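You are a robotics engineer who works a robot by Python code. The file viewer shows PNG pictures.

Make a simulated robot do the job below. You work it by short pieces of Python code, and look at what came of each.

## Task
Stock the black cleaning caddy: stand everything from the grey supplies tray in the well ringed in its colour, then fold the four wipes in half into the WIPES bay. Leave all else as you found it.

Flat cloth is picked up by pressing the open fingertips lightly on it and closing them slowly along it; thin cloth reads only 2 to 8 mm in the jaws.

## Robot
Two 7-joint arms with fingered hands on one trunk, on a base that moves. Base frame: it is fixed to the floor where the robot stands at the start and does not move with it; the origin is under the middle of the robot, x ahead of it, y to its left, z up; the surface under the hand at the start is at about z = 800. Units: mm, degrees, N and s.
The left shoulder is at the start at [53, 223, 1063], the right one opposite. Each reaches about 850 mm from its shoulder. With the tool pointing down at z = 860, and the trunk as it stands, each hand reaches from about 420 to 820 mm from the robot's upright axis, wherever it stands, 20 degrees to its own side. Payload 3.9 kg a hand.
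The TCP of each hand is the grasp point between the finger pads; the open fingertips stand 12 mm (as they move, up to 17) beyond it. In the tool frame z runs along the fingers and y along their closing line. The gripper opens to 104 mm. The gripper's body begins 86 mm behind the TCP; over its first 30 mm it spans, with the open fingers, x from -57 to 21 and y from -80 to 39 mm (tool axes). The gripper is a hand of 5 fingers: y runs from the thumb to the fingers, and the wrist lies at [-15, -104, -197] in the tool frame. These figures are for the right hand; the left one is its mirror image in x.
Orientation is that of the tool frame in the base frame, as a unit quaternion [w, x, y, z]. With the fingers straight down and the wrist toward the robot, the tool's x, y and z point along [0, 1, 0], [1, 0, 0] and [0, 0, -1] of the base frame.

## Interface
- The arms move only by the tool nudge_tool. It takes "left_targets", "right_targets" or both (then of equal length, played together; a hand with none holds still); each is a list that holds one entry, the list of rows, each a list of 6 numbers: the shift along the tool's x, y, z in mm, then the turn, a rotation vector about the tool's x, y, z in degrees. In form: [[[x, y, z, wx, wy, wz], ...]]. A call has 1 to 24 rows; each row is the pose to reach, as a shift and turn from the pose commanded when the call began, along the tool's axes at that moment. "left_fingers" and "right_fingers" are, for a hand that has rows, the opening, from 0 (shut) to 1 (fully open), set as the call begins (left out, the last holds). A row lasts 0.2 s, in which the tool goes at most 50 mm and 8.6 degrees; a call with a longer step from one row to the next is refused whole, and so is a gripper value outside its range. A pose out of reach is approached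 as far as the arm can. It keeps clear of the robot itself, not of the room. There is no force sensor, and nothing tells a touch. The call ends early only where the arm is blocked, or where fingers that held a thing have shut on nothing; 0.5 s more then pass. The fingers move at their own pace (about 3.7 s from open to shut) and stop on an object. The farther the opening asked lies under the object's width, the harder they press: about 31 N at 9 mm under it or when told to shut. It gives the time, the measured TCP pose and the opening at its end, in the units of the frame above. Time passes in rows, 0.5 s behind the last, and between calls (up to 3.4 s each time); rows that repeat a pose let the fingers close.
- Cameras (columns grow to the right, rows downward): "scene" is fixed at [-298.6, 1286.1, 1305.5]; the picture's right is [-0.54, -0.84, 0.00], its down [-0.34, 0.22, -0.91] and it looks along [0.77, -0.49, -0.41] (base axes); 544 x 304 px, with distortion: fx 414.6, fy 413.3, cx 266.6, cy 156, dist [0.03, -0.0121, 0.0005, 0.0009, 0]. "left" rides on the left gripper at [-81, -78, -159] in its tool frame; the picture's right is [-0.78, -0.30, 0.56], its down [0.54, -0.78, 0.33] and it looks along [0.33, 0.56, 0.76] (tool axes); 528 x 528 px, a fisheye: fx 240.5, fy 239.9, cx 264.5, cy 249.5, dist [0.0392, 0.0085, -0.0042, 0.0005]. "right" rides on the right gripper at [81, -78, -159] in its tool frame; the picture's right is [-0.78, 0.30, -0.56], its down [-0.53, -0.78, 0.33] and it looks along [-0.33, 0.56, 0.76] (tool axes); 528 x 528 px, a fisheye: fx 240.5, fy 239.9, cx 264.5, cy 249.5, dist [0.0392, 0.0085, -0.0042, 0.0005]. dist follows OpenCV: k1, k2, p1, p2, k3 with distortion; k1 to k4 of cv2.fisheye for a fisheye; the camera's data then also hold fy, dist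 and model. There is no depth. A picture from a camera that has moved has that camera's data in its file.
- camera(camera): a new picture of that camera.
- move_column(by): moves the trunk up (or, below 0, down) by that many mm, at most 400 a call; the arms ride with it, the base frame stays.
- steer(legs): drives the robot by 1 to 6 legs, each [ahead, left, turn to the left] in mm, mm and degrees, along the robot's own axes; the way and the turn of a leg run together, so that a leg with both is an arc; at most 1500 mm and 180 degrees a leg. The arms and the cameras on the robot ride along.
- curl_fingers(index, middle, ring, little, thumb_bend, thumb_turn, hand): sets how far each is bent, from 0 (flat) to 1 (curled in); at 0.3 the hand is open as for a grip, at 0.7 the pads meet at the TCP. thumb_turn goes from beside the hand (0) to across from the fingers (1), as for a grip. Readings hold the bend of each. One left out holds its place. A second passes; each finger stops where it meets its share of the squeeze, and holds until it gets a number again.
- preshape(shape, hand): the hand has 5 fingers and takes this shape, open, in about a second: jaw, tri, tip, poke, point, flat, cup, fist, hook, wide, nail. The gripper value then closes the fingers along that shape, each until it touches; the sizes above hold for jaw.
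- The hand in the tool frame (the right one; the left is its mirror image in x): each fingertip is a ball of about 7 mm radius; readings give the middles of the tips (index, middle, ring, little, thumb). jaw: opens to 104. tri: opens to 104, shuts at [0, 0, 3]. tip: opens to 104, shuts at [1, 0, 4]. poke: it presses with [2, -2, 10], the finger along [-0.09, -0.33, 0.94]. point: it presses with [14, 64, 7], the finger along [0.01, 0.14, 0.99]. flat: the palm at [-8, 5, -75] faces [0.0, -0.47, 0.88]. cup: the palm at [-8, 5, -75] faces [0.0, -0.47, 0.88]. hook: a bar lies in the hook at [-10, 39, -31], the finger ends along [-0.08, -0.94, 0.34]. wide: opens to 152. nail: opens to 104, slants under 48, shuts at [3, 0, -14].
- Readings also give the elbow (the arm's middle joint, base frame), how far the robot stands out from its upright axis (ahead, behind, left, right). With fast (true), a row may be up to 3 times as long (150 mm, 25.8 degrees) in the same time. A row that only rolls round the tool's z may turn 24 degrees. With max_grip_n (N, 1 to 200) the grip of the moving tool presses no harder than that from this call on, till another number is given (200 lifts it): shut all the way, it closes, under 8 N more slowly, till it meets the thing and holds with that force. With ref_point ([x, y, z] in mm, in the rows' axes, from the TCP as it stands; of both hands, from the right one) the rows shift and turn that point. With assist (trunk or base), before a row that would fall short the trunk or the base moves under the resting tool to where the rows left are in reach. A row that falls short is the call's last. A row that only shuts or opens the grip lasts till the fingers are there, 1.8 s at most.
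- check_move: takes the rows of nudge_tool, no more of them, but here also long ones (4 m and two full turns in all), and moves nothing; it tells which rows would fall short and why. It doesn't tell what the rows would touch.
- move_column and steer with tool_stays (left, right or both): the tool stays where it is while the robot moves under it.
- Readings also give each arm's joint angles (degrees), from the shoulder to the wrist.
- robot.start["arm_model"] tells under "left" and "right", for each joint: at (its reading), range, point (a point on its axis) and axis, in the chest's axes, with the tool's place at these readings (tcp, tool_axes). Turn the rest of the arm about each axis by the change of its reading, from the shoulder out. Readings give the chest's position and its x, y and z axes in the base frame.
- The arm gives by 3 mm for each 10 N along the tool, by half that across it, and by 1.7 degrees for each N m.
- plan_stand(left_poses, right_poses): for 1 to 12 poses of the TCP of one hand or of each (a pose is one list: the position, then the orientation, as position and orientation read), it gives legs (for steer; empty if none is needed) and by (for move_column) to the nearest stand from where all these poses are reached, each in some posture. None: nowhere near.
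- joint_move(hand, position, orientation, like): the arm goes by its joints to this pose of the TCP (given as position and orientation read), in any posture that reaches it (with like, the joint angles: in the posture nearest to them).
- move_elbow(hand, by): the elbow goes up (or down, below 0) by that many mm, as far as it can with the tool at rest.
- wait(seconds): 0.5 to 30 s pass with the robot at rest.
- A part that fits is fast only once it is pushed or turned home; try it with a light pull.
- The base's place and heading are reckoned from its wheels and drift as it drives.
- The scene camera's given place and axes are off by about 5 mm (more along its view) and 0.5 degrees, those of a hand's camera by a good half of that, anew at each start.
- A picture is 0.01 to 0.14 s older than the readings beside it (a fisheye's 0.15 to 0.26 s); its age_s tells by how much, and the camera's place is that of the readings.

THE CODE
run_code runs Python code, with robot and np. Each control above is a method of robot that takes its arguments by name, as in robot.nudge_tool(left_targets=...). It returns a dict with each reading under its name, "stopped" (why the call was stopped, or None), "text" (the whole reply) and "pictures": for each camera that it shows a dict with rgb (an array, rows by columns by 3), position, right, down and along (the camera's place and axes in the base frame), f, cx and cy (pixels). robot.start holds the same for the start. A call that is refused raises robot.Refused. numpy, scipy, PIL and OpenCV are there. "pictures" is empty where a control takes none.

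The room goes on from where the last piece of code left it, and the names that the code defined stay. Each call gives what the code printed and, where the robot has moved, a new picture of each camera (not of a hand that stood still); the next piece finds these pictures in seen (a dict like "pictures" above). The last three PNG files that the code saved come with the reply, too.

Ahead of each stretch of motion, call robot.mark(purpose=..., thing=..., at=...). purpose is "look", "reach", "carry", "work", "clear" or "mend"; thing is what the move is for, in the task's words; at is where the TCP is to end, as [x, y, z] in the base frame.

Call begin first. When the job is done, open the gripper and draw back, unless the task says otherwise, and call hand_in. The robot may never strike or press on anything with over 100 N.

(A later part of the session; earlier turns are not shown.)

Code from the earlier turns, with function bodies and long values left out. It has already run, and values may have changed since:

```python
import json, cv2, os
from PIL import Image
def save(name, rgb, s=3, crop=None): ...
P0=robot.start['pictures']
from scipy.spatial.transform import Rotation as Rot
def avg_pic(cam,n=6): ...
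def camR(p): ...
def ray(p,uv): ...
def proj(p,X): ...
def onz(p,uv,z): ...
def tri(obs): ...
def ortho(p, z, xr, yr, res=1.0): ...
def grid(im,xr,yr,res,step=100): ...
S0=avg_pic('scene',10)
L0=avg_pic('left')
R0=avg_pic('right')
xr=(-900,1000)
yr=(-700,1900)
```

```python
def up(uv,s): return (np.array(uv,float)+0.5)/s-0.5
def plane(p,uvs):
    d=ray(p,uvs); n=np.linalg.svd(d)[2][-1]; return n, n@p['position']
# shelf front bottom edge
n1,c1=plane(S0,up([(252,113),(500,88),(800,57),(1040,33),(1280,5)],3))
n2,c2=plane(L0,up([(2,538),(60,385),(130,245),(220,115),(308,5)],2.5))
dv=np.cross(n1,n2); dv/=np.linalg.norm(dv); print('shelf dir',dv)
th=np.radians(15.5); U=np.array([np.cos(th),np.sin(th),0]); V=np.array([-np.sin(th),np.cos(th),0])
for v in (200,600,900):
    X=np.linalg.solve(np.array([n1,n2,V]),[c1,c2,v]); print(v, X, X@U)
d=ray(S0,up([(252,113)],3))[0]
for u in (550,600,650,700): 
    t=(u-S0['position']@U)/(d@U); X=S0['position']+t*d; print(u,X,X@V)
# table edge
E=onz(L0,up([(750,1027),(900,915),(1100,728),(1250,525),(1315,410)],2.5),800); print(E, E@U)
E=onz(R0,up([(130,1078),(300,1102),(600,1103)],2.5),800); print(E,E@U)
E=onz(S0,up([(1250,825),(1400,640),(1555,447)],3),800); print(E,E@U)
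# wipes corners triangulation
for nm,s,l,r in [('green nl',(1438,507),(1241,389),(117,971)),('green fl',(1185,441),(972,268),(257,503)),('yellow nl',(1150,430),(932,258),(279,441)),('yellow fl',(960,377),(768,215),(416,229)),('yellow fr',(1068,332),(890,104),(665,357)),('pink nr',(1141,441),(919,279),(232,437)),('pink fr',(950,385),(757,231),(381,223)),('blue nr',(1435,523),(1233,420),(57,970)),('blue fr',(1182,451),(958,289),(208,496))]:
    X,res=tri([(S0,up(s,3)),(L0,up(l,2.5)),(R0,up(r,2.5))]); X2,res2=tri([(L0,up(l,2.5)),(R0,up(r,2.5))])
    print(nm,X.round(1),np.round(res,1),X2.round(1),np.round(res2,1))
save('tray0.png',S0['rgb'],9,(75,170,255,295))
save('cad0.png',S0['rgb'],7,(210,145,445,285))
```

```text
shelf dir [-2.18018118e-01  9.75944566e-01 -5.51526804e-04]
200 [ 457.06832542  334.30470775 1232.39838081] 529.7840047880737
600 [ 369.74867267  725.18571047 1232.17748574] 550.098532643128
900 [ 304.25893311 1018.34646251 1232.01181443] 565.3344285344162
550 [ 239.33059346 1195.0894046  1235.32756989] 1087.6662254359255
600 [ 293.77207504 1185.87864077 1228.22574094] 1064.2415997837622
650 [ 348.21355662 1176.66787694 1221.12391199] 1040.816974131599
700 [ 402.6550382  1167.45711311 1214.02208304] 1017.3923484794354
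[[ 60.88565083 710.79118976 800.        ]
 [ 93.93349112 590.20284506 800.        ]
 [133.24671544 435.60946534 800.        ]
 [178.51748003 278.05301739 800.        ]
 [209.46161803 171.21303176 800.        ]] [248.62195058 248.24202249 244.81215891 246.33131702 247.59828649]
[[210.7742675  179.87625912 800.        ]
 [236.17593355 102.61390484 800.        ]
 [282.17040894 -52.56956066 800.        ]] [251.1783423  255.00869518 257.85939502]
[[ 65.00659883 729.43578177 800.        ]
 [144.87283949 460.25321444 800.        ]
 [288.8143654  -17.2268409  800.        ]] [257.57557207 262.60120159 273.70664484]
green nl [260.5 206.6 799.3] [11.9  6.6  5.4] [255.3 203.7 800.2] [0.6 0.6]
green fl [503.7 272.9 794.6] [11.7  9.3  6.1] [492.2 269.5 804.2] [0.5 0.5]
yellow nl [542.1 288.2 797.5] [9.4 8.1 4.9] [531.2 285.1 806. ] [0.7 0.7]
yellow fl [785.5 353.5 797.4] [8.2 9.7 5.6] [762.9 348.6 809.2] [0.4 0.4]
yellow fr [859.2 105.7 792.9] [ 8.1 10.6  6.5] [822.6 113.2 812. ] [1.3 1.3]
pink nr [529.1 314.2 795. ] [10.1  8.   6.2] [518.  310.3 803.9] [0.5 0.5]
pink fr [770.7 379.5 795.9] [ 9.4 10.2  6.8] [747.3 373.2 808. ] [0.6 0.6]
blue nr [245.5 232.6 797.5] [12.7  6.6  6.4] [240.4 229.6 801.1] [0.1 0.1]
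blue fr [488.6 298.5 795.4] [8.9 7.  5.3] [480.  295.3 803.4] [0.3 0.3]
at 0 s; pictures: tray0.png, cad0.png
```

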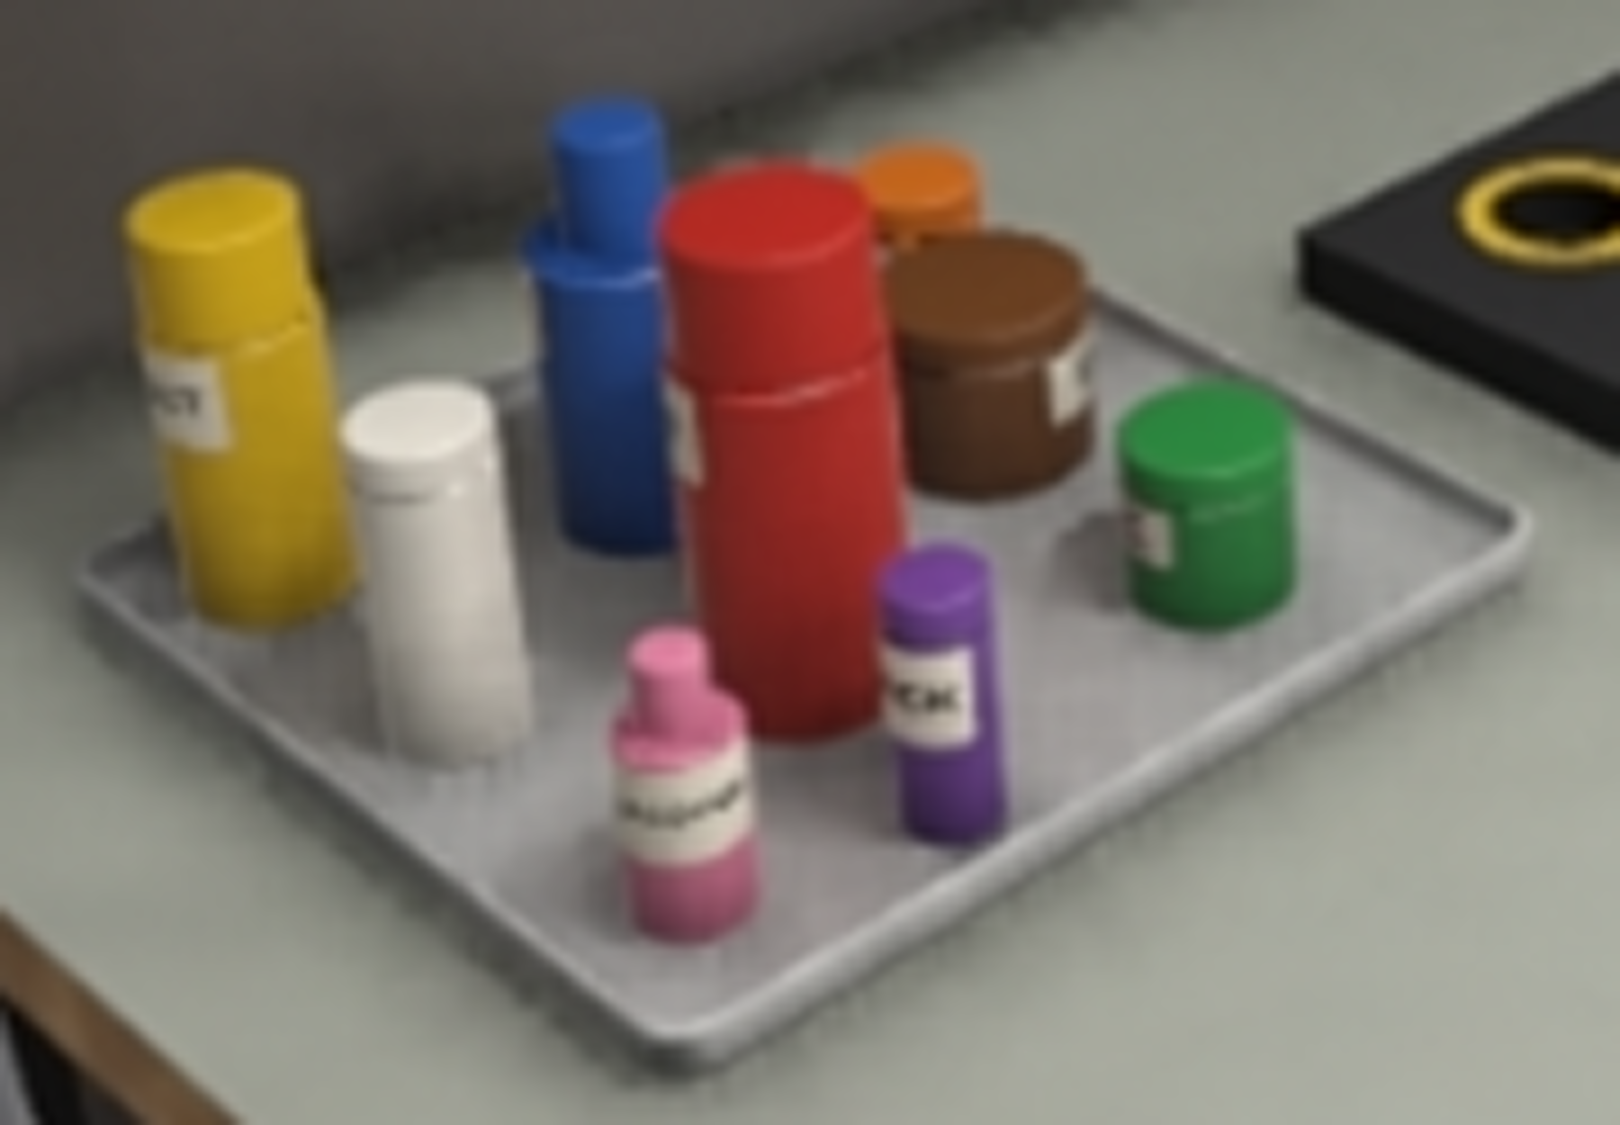

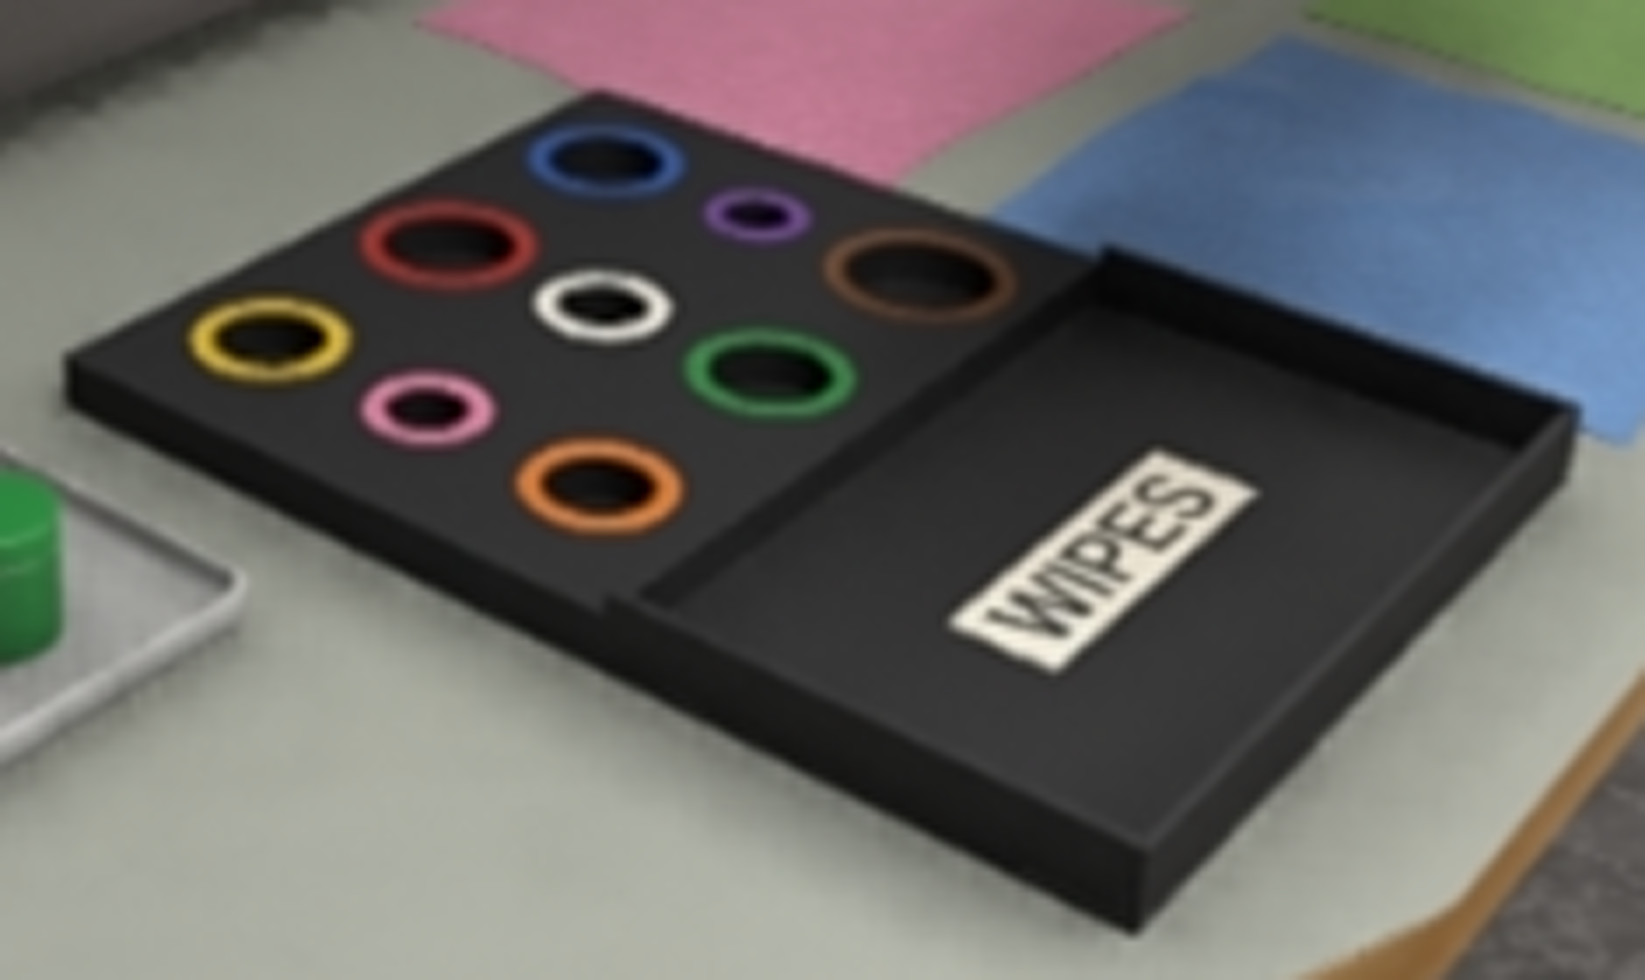

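```python
from scipy.optimize import least_squares
def adj(p,d):
    # d: shift (3) and turn (3, deg) in the camera's own axes
    q=dict(p); R=camR(p); q['position']=p['position']+np.array(d[:3])@R
    R2=Rot.from_rotvec(np.radians(d[3:6])).as_matrix().T@R
    q['right'],q['down'],q['along']=R2; return q
def cS(uv): return up(uv,7)+np.array([210,145])
def cT(uv): return up(uv,9)+np.array([75,170])
F={}
for nm,s,l,r in [('green nl',(1438,507),(1241,389),(117,971)),('green fl',(1185,441),(972,268),(257,503)),('yellow nl',(1150,430),(932,258),(279,441)),('yellow fl',(960,377),(768,215),(416,229)),('yellow fr',(1068,332),(890,104),(665,357)),('pink nr',(1141,441),(919,279),(232,437)),('pink fr',(950,385),(757,231),(381,223)),('blue nr',(1435,523),(1233,420),(57,970)),('blue fr',(1182,451),(958,289),(208,496))]:
    F[nm]=('t',{'S':up(s,3),'L':up(l,2.5),'R':up(r,2.5)})
F['pink fl']=('t',{'S':up((808,444),3),'L':up((610,379),2.5)})
F['blue nl']=('t',{'S':up((1322,627),3),'L':up((1006,699),2.5)})
F['green nr']=('t',{'S':up((1515,433),3),'R':up((600,1039),2.5)})
F['green fr']=('t',{'L':up((1105,137),2.5),'R':up((637,641),2.5)})
F['yellow nr']=('t',{'L':up((1064,128),2.5),'R':up((640,585),2.5)})
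for nm,s,l in [('rblue',(606,161),(611,500)),('rpurple',(757,215),(647,537)),('rbrown',(920,274),(692,584)),('rgreen',(770,374),(611,673)),('cfr',(598,90),(627,437))]:
    F[nm]=('r',{'S':cS(s),'L':up(l,2.5)})
for nm,s,l in [('bnr',(1582,408),(957,732)),('bnl',(1142,848),(614,1018)),('bfr',(1108,245),(776,567))]:
    F[nm]=('b',{'S':cS(s),'L':up(l,2.5)})
for nm,s,l in [('lab1',(1160,447),(759,714)),('lab2',(1261,492),(790,750))]:
    F[nm]=('f',{'S':cS(s),'L':up(l,2.5)})
C0={'S':S0,'L':L0,'R':R0}; names=list(F)
X0=np.array([tri([(C0[c],uv) for c,uv in F[n][1].items()])[0][:2] for n in names])
def resid(x):
    C={c:adj(C0[c],x[6*i:6*i+6]) for i,c in enumerate('SLR')}
    z=dict(zip('trbf',x[18:22])); XY=x[22:].reshape(-1,2); r=[]
    for n,xy in zip(names,XY):
        for c,uv in F[n][1].items(): r+=list((proj(C[c],[*xy,z[F[n][0]]])[0]-uv)/0.5)
    r+=list(x[:6]/np.array([4,4,8,.4,.4,.4]))+list(x[6:12]/np.array([2.5]*3+[.25]*3))+list(x[12:18]/np.array([2.5]*3+[.25]*3))+[(x[18]-801)/3]
    return np.array(r)
sol=least_squares(resid,np.r_[np.zeros(18),801,825,835,805,X0.ravel()],loss='soft_l1')
x=sol.x; print(x[:18].reshape(3,6).round(2),x[18:22].round(1),np.sqrt(np.mean(resid(x)**2)))
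Sa,La,Ra=[adj(C0[c],x[6*i:6*i+6]) for i,c in enumerate('SLR')]
for n,xy in zip(names,x[22:].reshape(-1,2)): print(n,xy.round(1),round(xy@U[:2]),round(xy@V[:2]))
zr=x[19]
rings={'blue':(606,161),'purple':(757,215),'brown':(920,274),'red':(449,245),'white':(603,305),'green':(770,374),'yellow':(271,339),'pink':(429,409),'orange':(600,486)}
for n,uv in rings.items():
    X=onz(Sa,cS(uv),zr)[0]; print('ring',n,X.round(1),round(X@U),round(X@V))
# shelf
n1,c1=plane(Sa,up([(252,113),(500,88),(800,57),(1040,33),(1280,5)],3))
n2,c2=plane(La,up([(2,538),(60,385),(130,245),(220,115),(308,5)],2.5))
for v in (200,600,900):
    X=np.linalg.solve(np.array([n1,n2,V]),[c1,c2,v]); print('shelf',v, X, X@U)
n3,c3=plane(La,up([(30,620),(70,470),(125,325),(250,150),(410,3)],2.5))
for v in (200,600,900):
    for u in (900,):
        X=np.linalg.solve(np.array([n3,U,V]),[c3,u,v]); print('shelf rear',v, X)
print('wall',onz(Ra,up([(190,102),(420,185),(680,328)],2.5),800)@U, onz(La,up([(470,505),(650,295),(862,98)],2.5),800)@U)
E=onz(La,up([(750,1027),(900,915),(1100,728),(1250,525),(1315,410)],2.5),800); print(E@U,E@V)
```

```text
[[ 5.18 -3.3  -6.2  -0.22  0.47 -0.16]
 [-1.24  0.08  0.93 -0.3   0.07 -0.11]
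 [ 0.01  0.21  0.18 -0.16  0.09  0.23]] [799.7 823.  828.2 808.8] 0.7266319781425006
green nl [255.7 204.5] 301 129
green fl [495.3 270.7] 550 128
yellow nl [535.6 286.2] 593 133
yellow fl [775.  350.5] 840 131
yellow fr [840.  108.7] 838 -120
pink nr [520.8 311.5] 585 161
pink fr [758.5 376.1] 831 160
blue nr [240.6 230.5] 293 158
blue fr [481.8 296. ] 543 157
pink fl [697.6 619.3] 838 410
blue nl [178.2 476.2] 299 411
green nr [318.5 -38.4] 297 -122
green fr [558.   28.3] 545 -122
yellow nr [599.5  41.9] 589 -120
rblue [499.5 661.5] 658 504
rpurple [433.  641.9] 589 503
rbrown [365.1 622.5] 518 502
rgreen [338.5 713.9] 517 598
cfr [557.6 622.2] 704 451
bnr [170.6 511.2] 301 447
bnl [ 92.4 795.7] 302 742
bfr [332.6 559.5] 470 450
lab1 [251.1 620.1] 408 530
lab2 [217.1 610.5] 372 530
ring blue [500.1 661.4 823. ] 659 504
ring purple [432.6 641.7 823. ] 588 503
ring brown [364.8 622.4 823. ] 518 502
ring red [473.8 752.5 823. ] 658 598
ring white [406.8 732.4 823. ] 588 597
ring green [337.9 714.1 823. ] 516 598
ring yellow [448.3 843.2 823. ] 657 693
ring pink [380.1 823.4 823. ] 586 692
ring orange [312.  804.3 823. ] 516 692
shelf 200 [ 466.63065582  336.95657667 1232.30474021] 539.7072387026993
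shelf 600 [ 377.37794725  727.30149556 1232.17464055] 558.0157529292751
shelf 900 [ 310.43841582 1020.06018473 1232.07706581] 571.7471385992064
shelf rear 200 [ 813.81973267  433.24062911 1239.40867803]
shelf rear 600 [ 706.92438224  818.6928104  1241.46079463]
shelf rear 900 [ 626.75286942 1107.78194636 1242.99988209]
wall [908.08997147 911.07536479 895.12745611] [896.81443138 903.23725574 902.73226606]
[247.40918627 247.52386636 244.72678771 246.89314602 248.5982723 ] [670.02647386 544.97638561 385.53757253 221.75941508 110.68945643]
at 0 s; pictures: none, as the robot has not moved
```

```python
th=np.radians(15.3); U=np.array([np.cos(th),np.sin(th),0]); V=np.array([-np.sin(th),np.cos(th),0]); Z=np.array([0,0,1.])
def W(u,v,z): return u*U+v*V+z*Z
def T(X): X=np.array(X,float); return np.stack([X@U,X@V,X[...,2]],-1)
def circ(c,r,n=72):
    a=np.linspace(0,2*np.pi,n,endpoint=False); return np.c_[c[0]+r*np.cos(a),c[1]+r*np.sin(a),np.full(n,c[2])]
# top centre, top width, lowest point of the foot, body width at foot (9x crop pixels)
it={'yellow':((213,213),172,632,168),'white':((418,423),152,768,155),'pink':((667,652),76,943,130),'purple':((935,575),110,845,105),'red':((766,213),208,745,205),'green':((1205,428),172,629,166),'brown':((982,287),205,497,205),'blue':((606,126),108,556,160),'orange':((918,176),125,None,None)}
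est={}
for n,(tc,tw,lo,bw) in it.items():
    if lo is None: continue
    def f(x):
        a=(proj(Sa,circ([x[0],x[1],x[2]],x[3]))-[75,170]+.5)*9-.5; b=(proj(Sa,circ([x[0],x[1],803],x[4]))-[75,170]+.5)*9-.5
        return np.r_[(a.max(0)+a.min(0))/2-tc,np.ptp(a[:,0])-tw,b[:,1].max()-lo,np.ptp(b[:,0])-bw]
    x=least_squares(f,[*onz(Sa,cT(tc),880)[0],15,15]).x; est[n]=x
    print(n,x[:2].round(1),'uv',T([*x[:2],0])[:2].round(0),'top',x[2].round(1),'d cap',(2*x[3]).round(1),'d body',(2*x[4]).round(1))
for z in (860,870,880,890): print('orange',z,T(onz(Sa,cT((918,176)),z)[0]).round(0))
print('tray',T(onz(Sa,cT([(70,575),(680,1060),(1540,520)]),812)).round(0))
def orient(yaw,tilt=0,roll=0):
    # yaw: heading of thumb->fingers from the bench's depth axis; tilt: fingers lean forward
    a=th+np.radians(yaw); y=np.array([np.cos(a),np.sin(a),0]); x=np.array([-np.sin(a),np.cos(a),0]); z=-Z
    R=np.c_[x,y,z]
    return Rot.from_matrix(R)*Rot.from_rotvec(np.radians([-tilt,0,0]))*Rot.from_rotvec(np.radians([0,roll,0]))
def quat(R): q=R.as_quat(); return [float(q[3]),float(q[0]),float(q[1]),float(q[2])]
print(orient(0,20).as_matrix())
def pose(X,R): return [float(a) for a in X]+quat(R)
for tl in (0,20):
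  for yw in (0,30):
    ps=[pose(W(790,1000,905),orient(yw,tl)),pose(W(620,1000,860),orient(yw,tl)),pose(W(760,830,850),orient(yw,tl)),pose(W(658,504,910),orient(0,tl)),pose(W(518,502,850),orient(0,tl))]
    print(tl,yw,robot.plan_stand(left_poses=ps)['text'])
```

```text
yellow [ 486.5 1166.9] uv [777. 997.] top 902.2 d cap 35.5 d body 36.5
white [ 411.4 1145.8] uv [699. 997.] top 880.3 d cap 30.4 d body 32.4
pink [ 325.4 1122.8] uv [610. 997.] top 864.8 d cap 14.6 d body 25.8
purple [ 323.7 1067.3] uv [594. 944.] top 863.4 d cap 22.2 d body 21.9
red [ 382.9 1075.8] uv [653. 937.] top 923.6 d cap 42.5 d body 44.6
green [371.1 984.2] uv [618. 851.] top 845.1 d cap 39.1 d body 38.5
brown [ 454.5 1003.5] uv [703. 848.] top 847.4 d cap 49.0 d body 50.0
blue [ 469.2 1084.2] uv [739. 922.] top 908.0 d cap 23.7 d body 37.0
orange 860 [741. 838. 860.]
orange 870 [725. 848. 870.]
orange 880 [710. 859. 880.]
orange 890 [694. 870. 890.]
tray [[ 804. 1033.  812.]
 [ 564. 1032.  812.]
 [ 569.  792.  812.]]
[[-2.63873050e-01  9.06387488e-01  3.29898067e-01]
 [ 9.64557418e-01  2.47959558e-01  9.02498984e-02]
 [ 2.77555756e-17  3.42020143e-01 -9.39692621e-01]]
0 0 legs: [[75.0, 525.0, 0.0]]
by: 100.0
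0 30 legs: [[75.0, 525.0, 0.0]]
by: 100.0
20 0 legs: [[75.0, 525.0, 0.0]]
by: 100.0
20 30 legs: [[0.0, 525.0, 0.0]]
by: 100.0
at 0 s; pictures: scene
```

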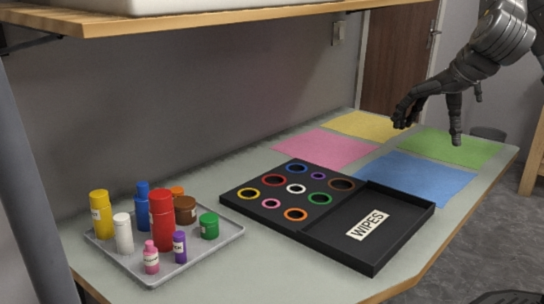

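```python
def RofQ(q): return Rot.from_quat([q[1],q[2],q[3],q[0]])
st=robot.start
Rr=RofQ(st['right_orientation']); pr=np.array(st['right_position'])
# side view of the right hand in the plane x_tool = 0
ys=np.arange(110,-260,-0.33); zs=np.arange(-330,40,0.33)
YY,ZZ=np.meshgrid(ys,zs)
Pw=pr+Rr.apply(np.c_[np.zeros(YY.size),YY.ravel(),ZZ.ravel()])
uv=proj(Sa,Pw).astype(np.float32)
im=cv2.remap(np.clip(255*(S0['rgb']/255.)**0.6,0,255).astype(np.uint8),uv[:,0].reshape(YY.shape),uv[:,1].reshape(YY.shape),cv2.INTER_CUBIC)
for y in range(-250,101,50):
    c=int((110-y)/.33); cv2.line(im,(c,0),(c,im.shape[0]),(255,255,0),1); cv2.putText(im,str(y),(c+2,14),0,.5,(255,255,0),1)
for z in range(-300,1,50):
    r=int((z+330)/.33); cv2.line(im,(0,r),(im.shape[1],r),(255,255,0),1); cv2.putText(im,str(z),(2,r-2),0,.5,(255,255,0),1)
for t_ in st['right_fingertips']+[[-15,-104,-197],[81,-78,-159]]:
    d=pr+Rr.apply(t_)-Sa['position']; n=Rr.apply([1,0,0]); k=((pr-Sa['position'])@n)/(d@n); q=Rr.inv().apply(Sa['position']+k*d-pr)
    cv2.circle(im,(int((110-q[1])/.33),int((q[2]+330)/.33)),21,(255,0,0),1)
Image.fromarray(im).save('hand.png')
```

```text
at 0 s; pictures: hand.png
```

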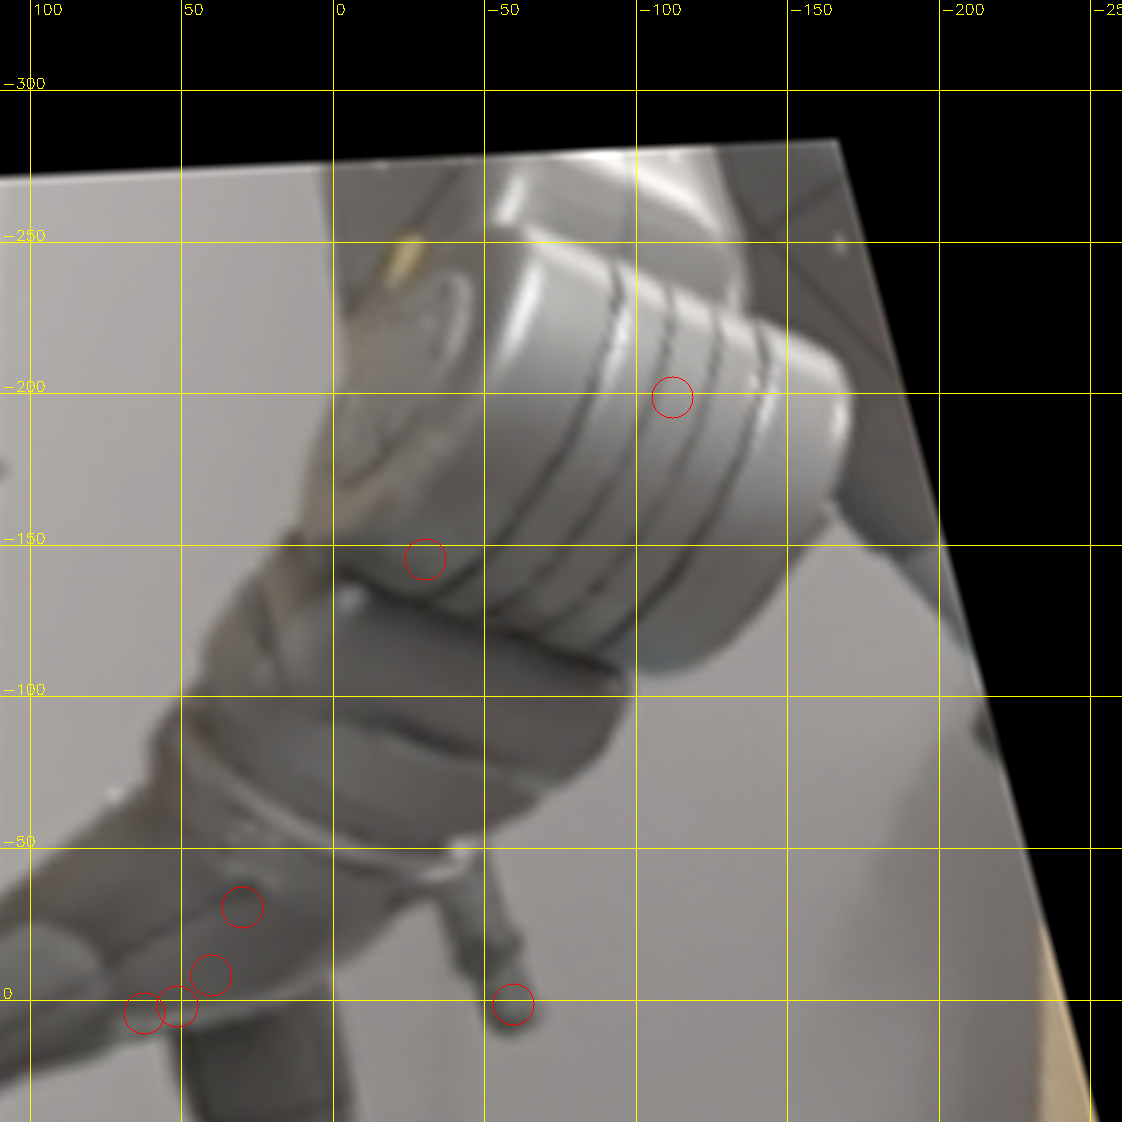

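```python
def handview(p,pos,R,tips,name,x0=0):
    ys=np.arange(110,-260,-0.33); zs=np.arange(-330,40,0.33)
    YY,ZZ=np.meshgrid(ys,zs)
    Pw=pos+R.apply(np.c_[np.full(YY.size,x0),YY.ravel(),ZZ.ravel()])
    uv=proj(p,Pw).astype(np.float32)
    im=cv2.remap(np.clip(255*(p['rgb']/255.)**0.6,0,255).astype(np.uint8),uv[:,0].reshape(YY.shape),uv[:,1].reshape(YY.shape),cv2.INTER_CUBIC)
    for y in range(-250,101,50):
        c=int((110-y)/.33); cv2.line(im,(c,0),(c,im.shape[0]),(255,255,0),1); cv2.putText(im,str(y),(c+2,14),0,.5,(255,255,0),1)
    for z in range(-300,1,50):
        r=int((z+330)/.33); cv2.line(im,(0,r),(im.shape[1],r),(255,255,0),1); cv2.putText(im,str(z),(2,r-2),0,.5,(255,255,0),1)
    for t_ in tips+[[15,-104,-197]]:
        d=pos+R.apply(t_)-p['position']; n=R.apply([1,0,0]); k=((pos+x0*n-p['position'])@n)/(d@n); q=R.inv().apply(p['position']+k*d-pos)
        cv2.circle(im,(int((110-q[1])/.33),int((q[2]+330)/.33)),21,(255,0,0),1)
    Image.fromarray(im).save(name)
handview(Sa,np.array(st['left_position']),RofQ(st['left_orientation']),st['left_fingertips'],'hand.png',15)
```

```text
at 0 s; pictures: hand.png
```

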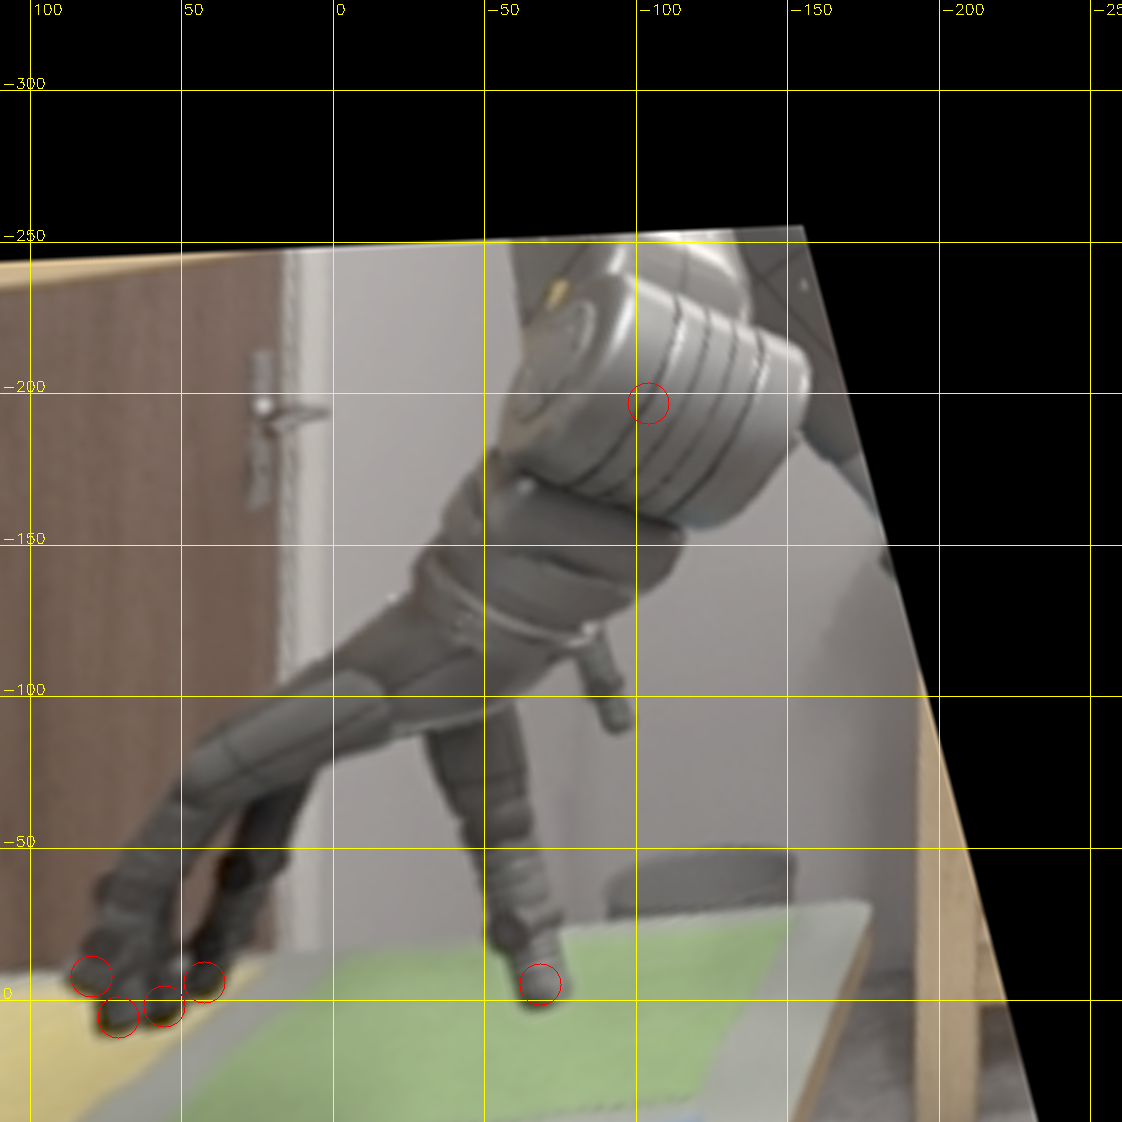

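```python
AM=robot.start['arm_model']
def fk(hand,q):
    m=AM[hand]; R=np.eye(3); t=np.zeros(3); pts=[]
    for i in range(7):
        p=np.array(m['point'][i]); a=np.array(m['axis'][i]); a=a/np.linalg.norm(a)
        pts.append(R@p+t)
        Ri=Rot.from_rotvec(a*np.radians(q[i]-m['at'][i])).as_matrix()
        t=t+R@(p-Ri@p); R=R@Ri
    return R@np.array(m['tcp'])+t, R@np.array(m['tool_axes']).T, np.array(pts)
def chest_of(u0,v0,hd,dz=0):
    Rb=Rot.from_euler('z',th+np.radians(hd)).as_matrix()
    return W(u0,v0,0)+Rb@np.array([14.1,2.0,1068.8+dz]), Rb@np.array(robot.start['chest axes']).T
def ik(hand,ch,X,R,q0,elz=None):
    cp,cR=ch; Xc=cR.T@(X-cp); Rc=cR.T@R.as_matrix(); rg=np.array(AM[hand]['range'])
    def f(q):
        p,Rm,pts=fk(hand,q)
        r=[p-Xc,200*Rot.from_matrix(Rm@Rc.T).as_rotvec(),0.003*(q-q0)]
        if elz is not None: r.append([0.03*((cp+cR@pts[3])[2]-elz)])
        return np.concatenate(r)
    s=least_squares(f,np.clip(q0,rg[:,0]+3.1,rg[:,1]-3.1),bounds=(rg[:,0]+3,rg[:,1]-3),max_nfev=60)
    p,Rm,pts=fk(hand,s.x)
    return s.x,np.linalg.norm(s.fun[:6]),T(cp+pts@cR.T)
qL=np.array(AM['left']['at']); qR=np.array(AM['right']['at'])
tests=[('yellow',(777,997,890),30,0),('yellow',(777,997,890),30,15),('yellow0',(777,997,890),0,10),('orange',(765,822,845),0,0),('pink',(610,997,850),0,0),('wblue',(658,504,890),0,0),('wbrown',(518,502,845),0,0),('wbrown',(518,502,845),-30,0),('worange',(517,692,845),0,0)]
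for stc in [(50,470,-15.3,0),(90,470,-15.3,0)]:
    print(stc); ch=chest_of(*stc)
    for nm,uvz,yw,tl in tests:
        for elz in (1000,1200):
            q,e,pts=ik('left',ch,W(*uvz),orient(yw,tl),np.array([90,30,40,70,60,60,30.]),elz)
            print(' ',nm,yw,tl,'err',round(e,1),q.round(0),'elbow',pts[3].round(0),'wrist',pts[5].round(0))
```

```text
(50, 470, -15.3, 0)
  yellow 30 0 err 0.0 [ 84.  27.  54.  47. 142.  74. 163.] elbow [ 470.  756. 1001.] wrist [ 679.  958. 1087.]
  yellow 30 0 err 0.2 [126.  32. 141.  47.  32.  33. 166.] elbow [ 447.  784. 1175.] wrist [ 679.  958. 1087.]
  yellow 30 15 err 0.0 [ 86.  13.  75.  68. 138.  58. 142.] elbow [ 482.  680. 1000.] wrist [ 638.  934. 1053.]
  yellow 30 15 err 0.0 [129.  25. 135.  68.  94.  15. 109.] elbow [ 448.  748. 1199.] wrist [ 638.  934. 1053.]
  yellow0 0 10 err 0.0 [ 84.  30.  65.  49. 161.  78. 124.] elbow [ 465.  773. 1001.] wrist [ 640. 1012. 1066.]
  yellow0 0 10 err 0.0 [130.  40. 144.  49.  66.  39. 104.] elbow [ 425.  828. 1175.] wrist [ 640. 1012. 1066.]
  orange 0 0 err 0.0 [ 87.  -1.  77.  74. 136.  78. 124.] elbow [ 474.  602. 1000.] wrist [ 661.  837. 1042.]
  orange 0 0 err 0.0 [127.  12. 138.  74.  83.  35. 106.] elbow [ 458.  675. 1199.] wrist [ 661.  837. 1042.]
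  pink 0 0 err 0.0 [ 86.  19.  83.  87. 140.  97.  97.] elbow [ 479.  714. 1000.] wrist [ 506. 1012. 1047.]
  pink 0 0 err 0.0 [129.  26. 115.  87.  99.  59.  76.] elbow [ 445.  757. 1200.] wrist [ 506. 1012. 1047.]
  wblue 0 0 err 18.1 [ 55. -20.  13. 104. 150. 106. 169.] elbow [359. 505. 863.] wrist [ 558.  534. 1090.]
  wblue 0 0 err 18.1 [ 55. -20.  13. 103. 150. 106. 169.] elbow [359. 505. 863.] wrist [ 558.  534. 1090.]
  wbrown 0 0 err 119.4 [140. -20. 144. 130. 119.  63.  78.] elbow [ 371.  509. 1255.] wrist [ 459.  688. 1028.]
  wbrown 0 0 err 119.4 [140. -20. 144. 130. 119.  63.  78.] elbow [ 370.  509. 1256.] wrist [ 459.  688. 1028.]
  wbrown -30 0 err 85.0 [138. -20. 144. 127. 114.  72.  58.] elbow [ 376.  507. 1247.] wrist [ 475.  684. 1022.]
  wbrown -30 0 err 85.0 [138. -20. 144. 127. 114.  72.  58.] elbow [ 376.  507. 1248.] wrist [ 475.  684. 1022.]
  worange 0 0 err 63.0 [ 87. -20.  86. 133. 135. 112.  92.] elbow [ 432.  500. 1001.] wrist [ 418.  800. 1038.]
  worange 0 0 err 0.1 [142. -20. 140. 140. 133.  48.  60.] elbow [ 361.  512. 1268.] wrist [ 413.  707. 1042.]
(90, 470, -15.3, 0)
  yellow 30 0 err 0.0 [ 85.  20.  66.  63. 134.  76. 151.] elbow [ 519.  716. 1000.] wrist [ 679.  958. 1087.]
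  yellow 30 0 err 0.0 [129.  25. 129.  63.  59.  32. 145.] elbow [ 488.  751. 1199.] wrist [ 679.  958. 1087.]
  yellow 30 15 err 0.0 [ 86.  10.  78.  79. 140.  62. 134.] elbow [ 521.  659. 1000.] wrist [ 638.  934. 1053.]
  yellow 30 15 err 0.0 [127.  18. 124.  79. 116.  26.  95.] elbow [ 496.  710. 1200.] wrist [ 638.  934. 1053.]
  yellow0 0 10 err 0.0 [ 85.  25.  73.  64. 155.  84. 115.] elbow [ 513.  745. 1000.] wrist [ 640. 1012. 1066.]
  yellow0 0 10 err 0.0 [133.  34. 131.  64.  86.  44.  90.] elbow [ 469.  800. 1199.] wrist [ 640. 1012. 1066.]
  orange 0 0 err 0.0 [ 87.  -5.  79.  85. 136.  82. 117.] elbow [ 508.  579. 1000.] wrist [ 661.  837. 1042.]
  orange 0 0 err 0.0 [126.   5. 129.  85.  99.  43.  95.] elbow [ 496.  637. 1200.] wrist [ 661.  837. 1042.]
  pink 0 0 err 0.0 [ 86.  19.  85.  94. 139. 102.  91.] elbow [ 519.  713. 1000.] wrist [ 506. 1012. 1047.]
  pink 0 0 err 0.0 [128.  25. 111.  94. 103.  65.  69.] elbow [ 487.  751. 1200.] wrist [ 506. 1012. 1047.]
  wblue 0 0 err 19.9 [ 50. -20.   8. 112. 150. 112. 169.] elbow [382. 508. 845.] wrist [ 558.  534. 1091.]
  wblue 0 0 err 19.9 [ 50. -20.   8. 112. 150. 112. 169.] elbow [383. 508. 845.] wrist [ 558.  534. 1091.]
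  wbrown 0 0 err 123.5 [141. -20. 144. 141. 123.  69.  68.] elbow [ 406.  510. 1261.] wrist [ 445.  696. 1025.]
  wbrown 0 0 err 123.5 [141. -20. 144. 141. 123.  69.  68.] elbow [ 406.  510. 1261.] wrist [ 445.  696. 1025.]
  wbrown -30 0 err 90.5 [139. -20. 144. 137. 117.  77.  49.] elbow [ 412.  508. 1253.] wrist [ 464.  694. 1020.]
  wbrown -30 0 err 90.5 [139. -20. 144. 137. 117.  77.  49.] elbow [ 412.  508. 1253.] wrist [ 464.  694. 1020.]
  worange 0 0 err 23.0 [143. -20. 138. 141. 125.  49.  64.] elbow [ 400.  513. 1270.] wrist [ 445.  715. 1048.]
  worange 0 0 err 23.0 [143. -20. 138. 141. 125.  49.  64.] elbow [ 399.  513. 1271.] wrist [ 445.  714. 1049.]
at 0 s; pictures: none, as the robot has not moved
```

```python
n1,c1=plane(Sa,up([(-20,270),(60,560),(172,905)],3))
n2,c2=plane(La,up([(295,1100),(450,1085),(600,1072),(680,1060)],2.5))
for z in (0,400,800,1000,1200):
    X=np.linalg.solve(np.array([n1,n2,Z]),[c1,c2,z]); print('pole',T(X).round(0))
print('bench left end',T(onz(Sa,up([(215,800),(330,905)],3),800)).round(0),T(onz(La,up([(400,1072),(365,990),(750,1027)],2.5),800)).round(0))
for z in (0,400,800,1200): print('alu',z,T(onz(La,up([(705,1045),(560,1310)],2.5),min(z,1000))).round(0))
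def reach(hand,ch,uvz,yw,tl,elz=1130):
    q0=np.array([110,20,110,80,110,50,100.]); 
    if hand=='right': q0=q0*np.array([1,1,-1,1,-1,1,-1])
    return ik(hand,ch,W(*uvz),orient(yw,tl),q0,elz)
tests=[('yellow',(777,997,890),0,0),('orange',(765,822,845),10,0),('pink',(610,997,850),0,0),('wblue',(658,504,890),-20,0),('wpurple',(588,503,860),-10,0),('wbrown',(518,502,845),-20,0),('wgreen',(517,598,845),0,0),('worange',(517,692,845),0,0)]
import itertools,time
t0=time.time()
for stc in [(0,400,-15.3,0),(0,450,0,0),(0,400,-30,0),(40,350,-15.3,0),(80,300,-15.3,0),(100,300,0,0),(120,250,10,0),(0,470,-15.3,0),(80,350,15,0)]:
    ch=chest_of(*stc); print(stc,[(t_[0],round(reach('left',ch,*t_[1:])[1])) for t_ in tests])
print(time.time()-t0)
save('l0b.png',L0['rgb'],4,(90,380,450,528))
```

```text
pole [ 289. 1221.    0.]
pole [ 341. 1219.  400.]
pole [ 392. 1217.  800.]
pole [ 418. 1216. 1000.]
pole [ 444. 1215. 1200.]
bench left end [[ 734. 1090.  800.]
 [ 598. 1089.  800.]] [[ 376. 1070.  800.]
 [ 482. 1086.  800.]
 [ 245.  671.  800.]]
alu 0 [[ 307. 1238.    0.]
 [-174. 2132.    0.]]
alu 400 [[ 279.  973.  400.]
 [ -38. 1563.  400.]]
alu 800 [[251. 708. 800.]
 [ 98. 994. 800.]]
alu 1200 [[ 238.  576. 1000.]
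 [ 166.  709. 1000.]]
(0, 400, -15.3, 0) [('yellow', 46), ('orange', 0), ('pink', 0), ('wblue', 0), ('wpurple', 34), ('wbrown', 40), ('wgreen', 3), ('worange', 0)]
(0, 450, 0, 0) [('yellow', 54), ('orange', 0), ('pink', 0), ('wblue', 62), ('wpurple', 116), ('wbrown', 139), ('wgreen', 101), ('worange', 39)]
(0, 400, -30, 0) [('yellow', 35), ('orange', 0), ('pink', 0), ('wblue', 0), ('wpurple', 0), ('wbrown', 0), ('wgreen', 0), ('worange', 0)]
(40, 350, -15.3, 0) [('yellow', 46), ('orange', 0), ('pink', 0), ('wblue', 0), ('wpurple', 14), ('wbrown', 14), ('wgreen', 0), ('worange', 0)]
(80, 300, -15.3, 0) [('yellow', 50), ('orange', 0), ('pink', 0), ('wblue', 0), ('wpurple', 0), ('wbrown', 5), ('wgreen', 0), ('worange', 0)]
(100, 300, 0, 0) [('yellow', 58), ('orange', 0), ('pink', 0), ('wblue', 33), ('wpurple', 55), ('wbrown', 45), ('wgreen', 2), ('worange', 0)]
(120, 250, 10, 0) [('yellow', 90), ('orange', 0), ('pink', 13), ('wblue', 46), ('wpurple', 66), ('wbrown', 52), ('wgreen', 8), ('worange', 0)]
(0, 470, -15.3, 0) [('yellow', 19), ('orange', 0), ('pink', 0), ('wblue', 30), ('wpurple', 74), ('wbrown', 85), ('wgreen', 48), ('worange', 0)]
(80, 350, 15, 0) [('yellow', 77), ('orange', 2), ('pink', 0), ('wblue', 93), ('wpurple', 147), ('wbrown', 151), ('wgreen', 102), ('worange', 38)]
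2.076110363006592
at 0 s; pictures: l0b.png
```

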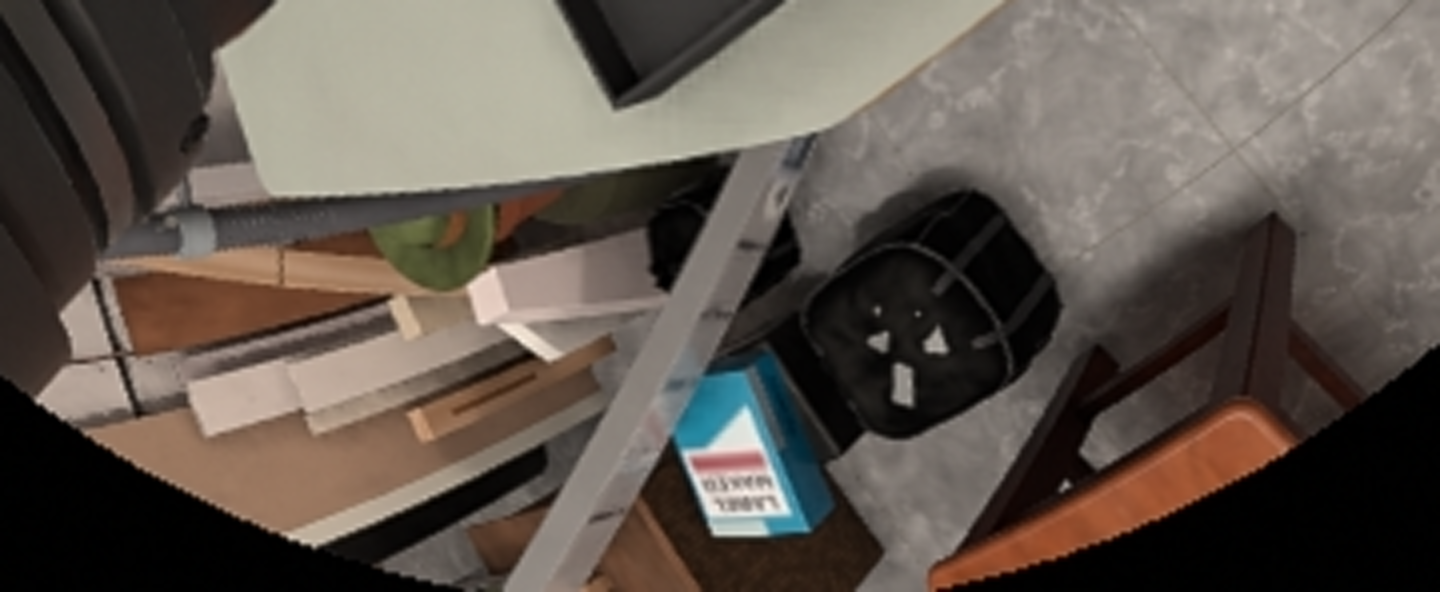

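```python
tests=[('yel',(777,997,890),15,8),('wht',(699,997,875),0,0),('ora',(765,822,845),10,0),('wblu',(658,504,890),-10,0),('wpur',(588,503,860),0,0),('wbro',(518,502,845),0,0),('wbroH',(518,502,900),0,0),('wgre',(517,598,845),0,0),('wora',(517,692,845),0,0)]
res=[]
for u0 in (20,60,100):
  for v0 in (280,330,380):
    for hd in (-15.3,-25,-35):
      for dz in (0,100):
        ch=chest_of(u0,v0,hd,dz); e=[round(reach('left',ch,*t_[1:],elz=1130+dz*.5)[1]) for t_ in tests]; res.append((max(e),sum(e),(u0,v0,hd,dz),e))
for r in sorted(res)[:25]: print(r)
```

```text
(13, 24, (20, 380, -35, 100), [9, 2, 0, 0, 0, 0, 13, 0, 0])
(16, 38, (20, 380, -25, 0), [6, 0, 0, 0, 0, 16, 16, 0, 0])
(18, 47, (20, 380, -35, 0), [4, 0, 0, 0, 0, 18, 16, 9, 0])
(18, 47, (20, 380, -25, 100), [12, 1, 0, 0, 0, 18, 16, 0, 0])
(21, 50, (60, 330, -25, 100), [16, 9, 0, 0, 0, 4, 21, 0, 0])
(26, 74, (60, 330, -25, 0), [10, 4, 0, 0, 0, 26, 24, 10, 0])
(26, 92, (60, 330, -15.3, 0), [16, 7, 0, 0, 17, 26, 26, 0, 0])
(27, 80, (100, 280, -15.3, 100), [27, 21, 0, 0, 0, 8, 24, 0, 0])
(28, 64, (60, 380, -25, 100), [0, 0, 0, 0, 10, 26, 28, 0, 0])
(29, 99, (100, 280, -15.3, 0), [22, 17, 0, 0, 0, 29, 27, 4, 0])
(29, 107, (60, 330, -15.3, 100), [22, 12, 0, 0, 17, 29, 27, 0, 0])
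(30, 85, (20, 330, -35, 0), [30, 24, 0, 0, 0, 16, 15, 0, 0])
(30, 90, (60, 380, -25, 0), [0, 0, 0, 0, 9, 30, 29, 22, 0])
(31, 53, (20, 330, -25, 0), [31, 22, 0, 0, 0, 0, 0, 0, 0])
(36, 76, (20, 330, -35, 100), [36, 29, 0, 0, 0, 0, 11, 0, 0])
(37, 64, (20, 330, -25, 100), [37, 27, 0, 0, 0, 0, 0, 0, 0])
(37, 94, (100, 330, -15.3, 100), [1, 0, 0, 0, 24, 32, 37, 0, 0])
(37, 109, (60, 280, -25, 0), [37, 32, 0, 0, 0, 21, 19, 0, 0])
(38, 117, (20, 330, -15.3, 0), [38, 26, 0, 0, 9, 22, 22, 0, 0])
(39, 90, (60, 330, -35, 100), [16, 12, 0, 0, 0, 23, 39, 0, 0])
(39, 121, (100, 330, -15.3, 0), [0, 0, 0, 0, 23, 39, 38, 21, 0])
(39, 138, (60, 280, -35, 0), [39, 36, 0, 0, 0, 33, 30, 0, 0])
(42, 76, (60, 280, -15.3, 0), [42, 33, 0, 0, 0, 1, 0, 0, 0])
(42, 80, (60, 380, -35, 100), [0, 0, 0, 0, 0, 25, 42, 13, 0])
(42, 113, (100, 280, -25, 100), [24, 21, 0, 0, 0, 26, 42, 0, 0])
at 0 s; pictures: none, as the robot has not moved
```

```python
def show(r,keys=None):
    for k,v in r.items():
        if k in('pictures','text','arm_model'): continue
        if keys is None or any(s in k for s in keys): print(k,v)
robot.mark(purpose='reach',thing='pink bottle on the supplies tray',at=[float(a) for a in W(610,997,850)])
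r=robot.preshape(shape='tri',hand='left'); show(r,['left','stopped','t'])
S1=avg_pic('scene',8); L1=avg_pic('left',4)
Sx=dict(Sa); Sx['rgb']=S1['rgb']
handview(Sx,np.array(r['left_position']),RofQ(r['left_orientation']),r['left_fingertips'],'hand.png',15)
save('l1.png',np.clip(255*(L1['rgb']/255.)**0.6,0,255).astype(np.uint8),2.5)
```

```text
stopped None
t 0.9
left_position [173.2, 582.2, 1015.7]
left_orientation [-0.001, 0.708, 0.707, -0.002]
left_opening 102.1
left_shape tri
left_bend [0.31, 0.3, 0.92, 0.92, 0.3, 0.97]
left_fingertips [[-8.2, 57.0, 2.6], [8.6, 58.7, 3.7], [25.6, -7.7, -49.6], [35.9, -8.1, -55.5], [-0.6, -59.1, 1.5]]
left_joint angles [154.7, 19.7, 76.7, 108.3, 70.9, 90.4, 49.8]
left_elbow [218.0, 352.0, 1316.0]
right_position [430.7, 75.1, 958.2]
right_orientation [-0.002, 0.708, 0.706, -0.002]
right_opening 103.7
right_shape jaw
right_bend [0.3, 0.3, 0.3, 0.3, 0.3, 0.97]
right_fingertips [[6.1, 58.4, 2.7], [-11.1, 58.8, 5.3], [-28.3, 58.6, -0.2], [-42.9, 57.5, -19.1], [0.1, -59.4, 1.6]]
right_joint angles [120.5, 6.8, -92.8, 108.1, -105.4, 90.3, -78.3]
right_elbow [357.0, -242.0, 1185.0]
trunk travel left (down, up) [-186.0, 205.0]
robot x, y, heading [0.4, 0.2, -0.0]
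stands out [510.0, 420.0, 650.0, 300.0]
chest position [14.5, 2.2, 1068.8]
chest axes [[0.9885, -0.0003, -0.151], [0.0, 1.0, -0.002], [0.151, 0.002, 0.9885]]
at 1 s; pictures: scene, hand.png, l1.png
```

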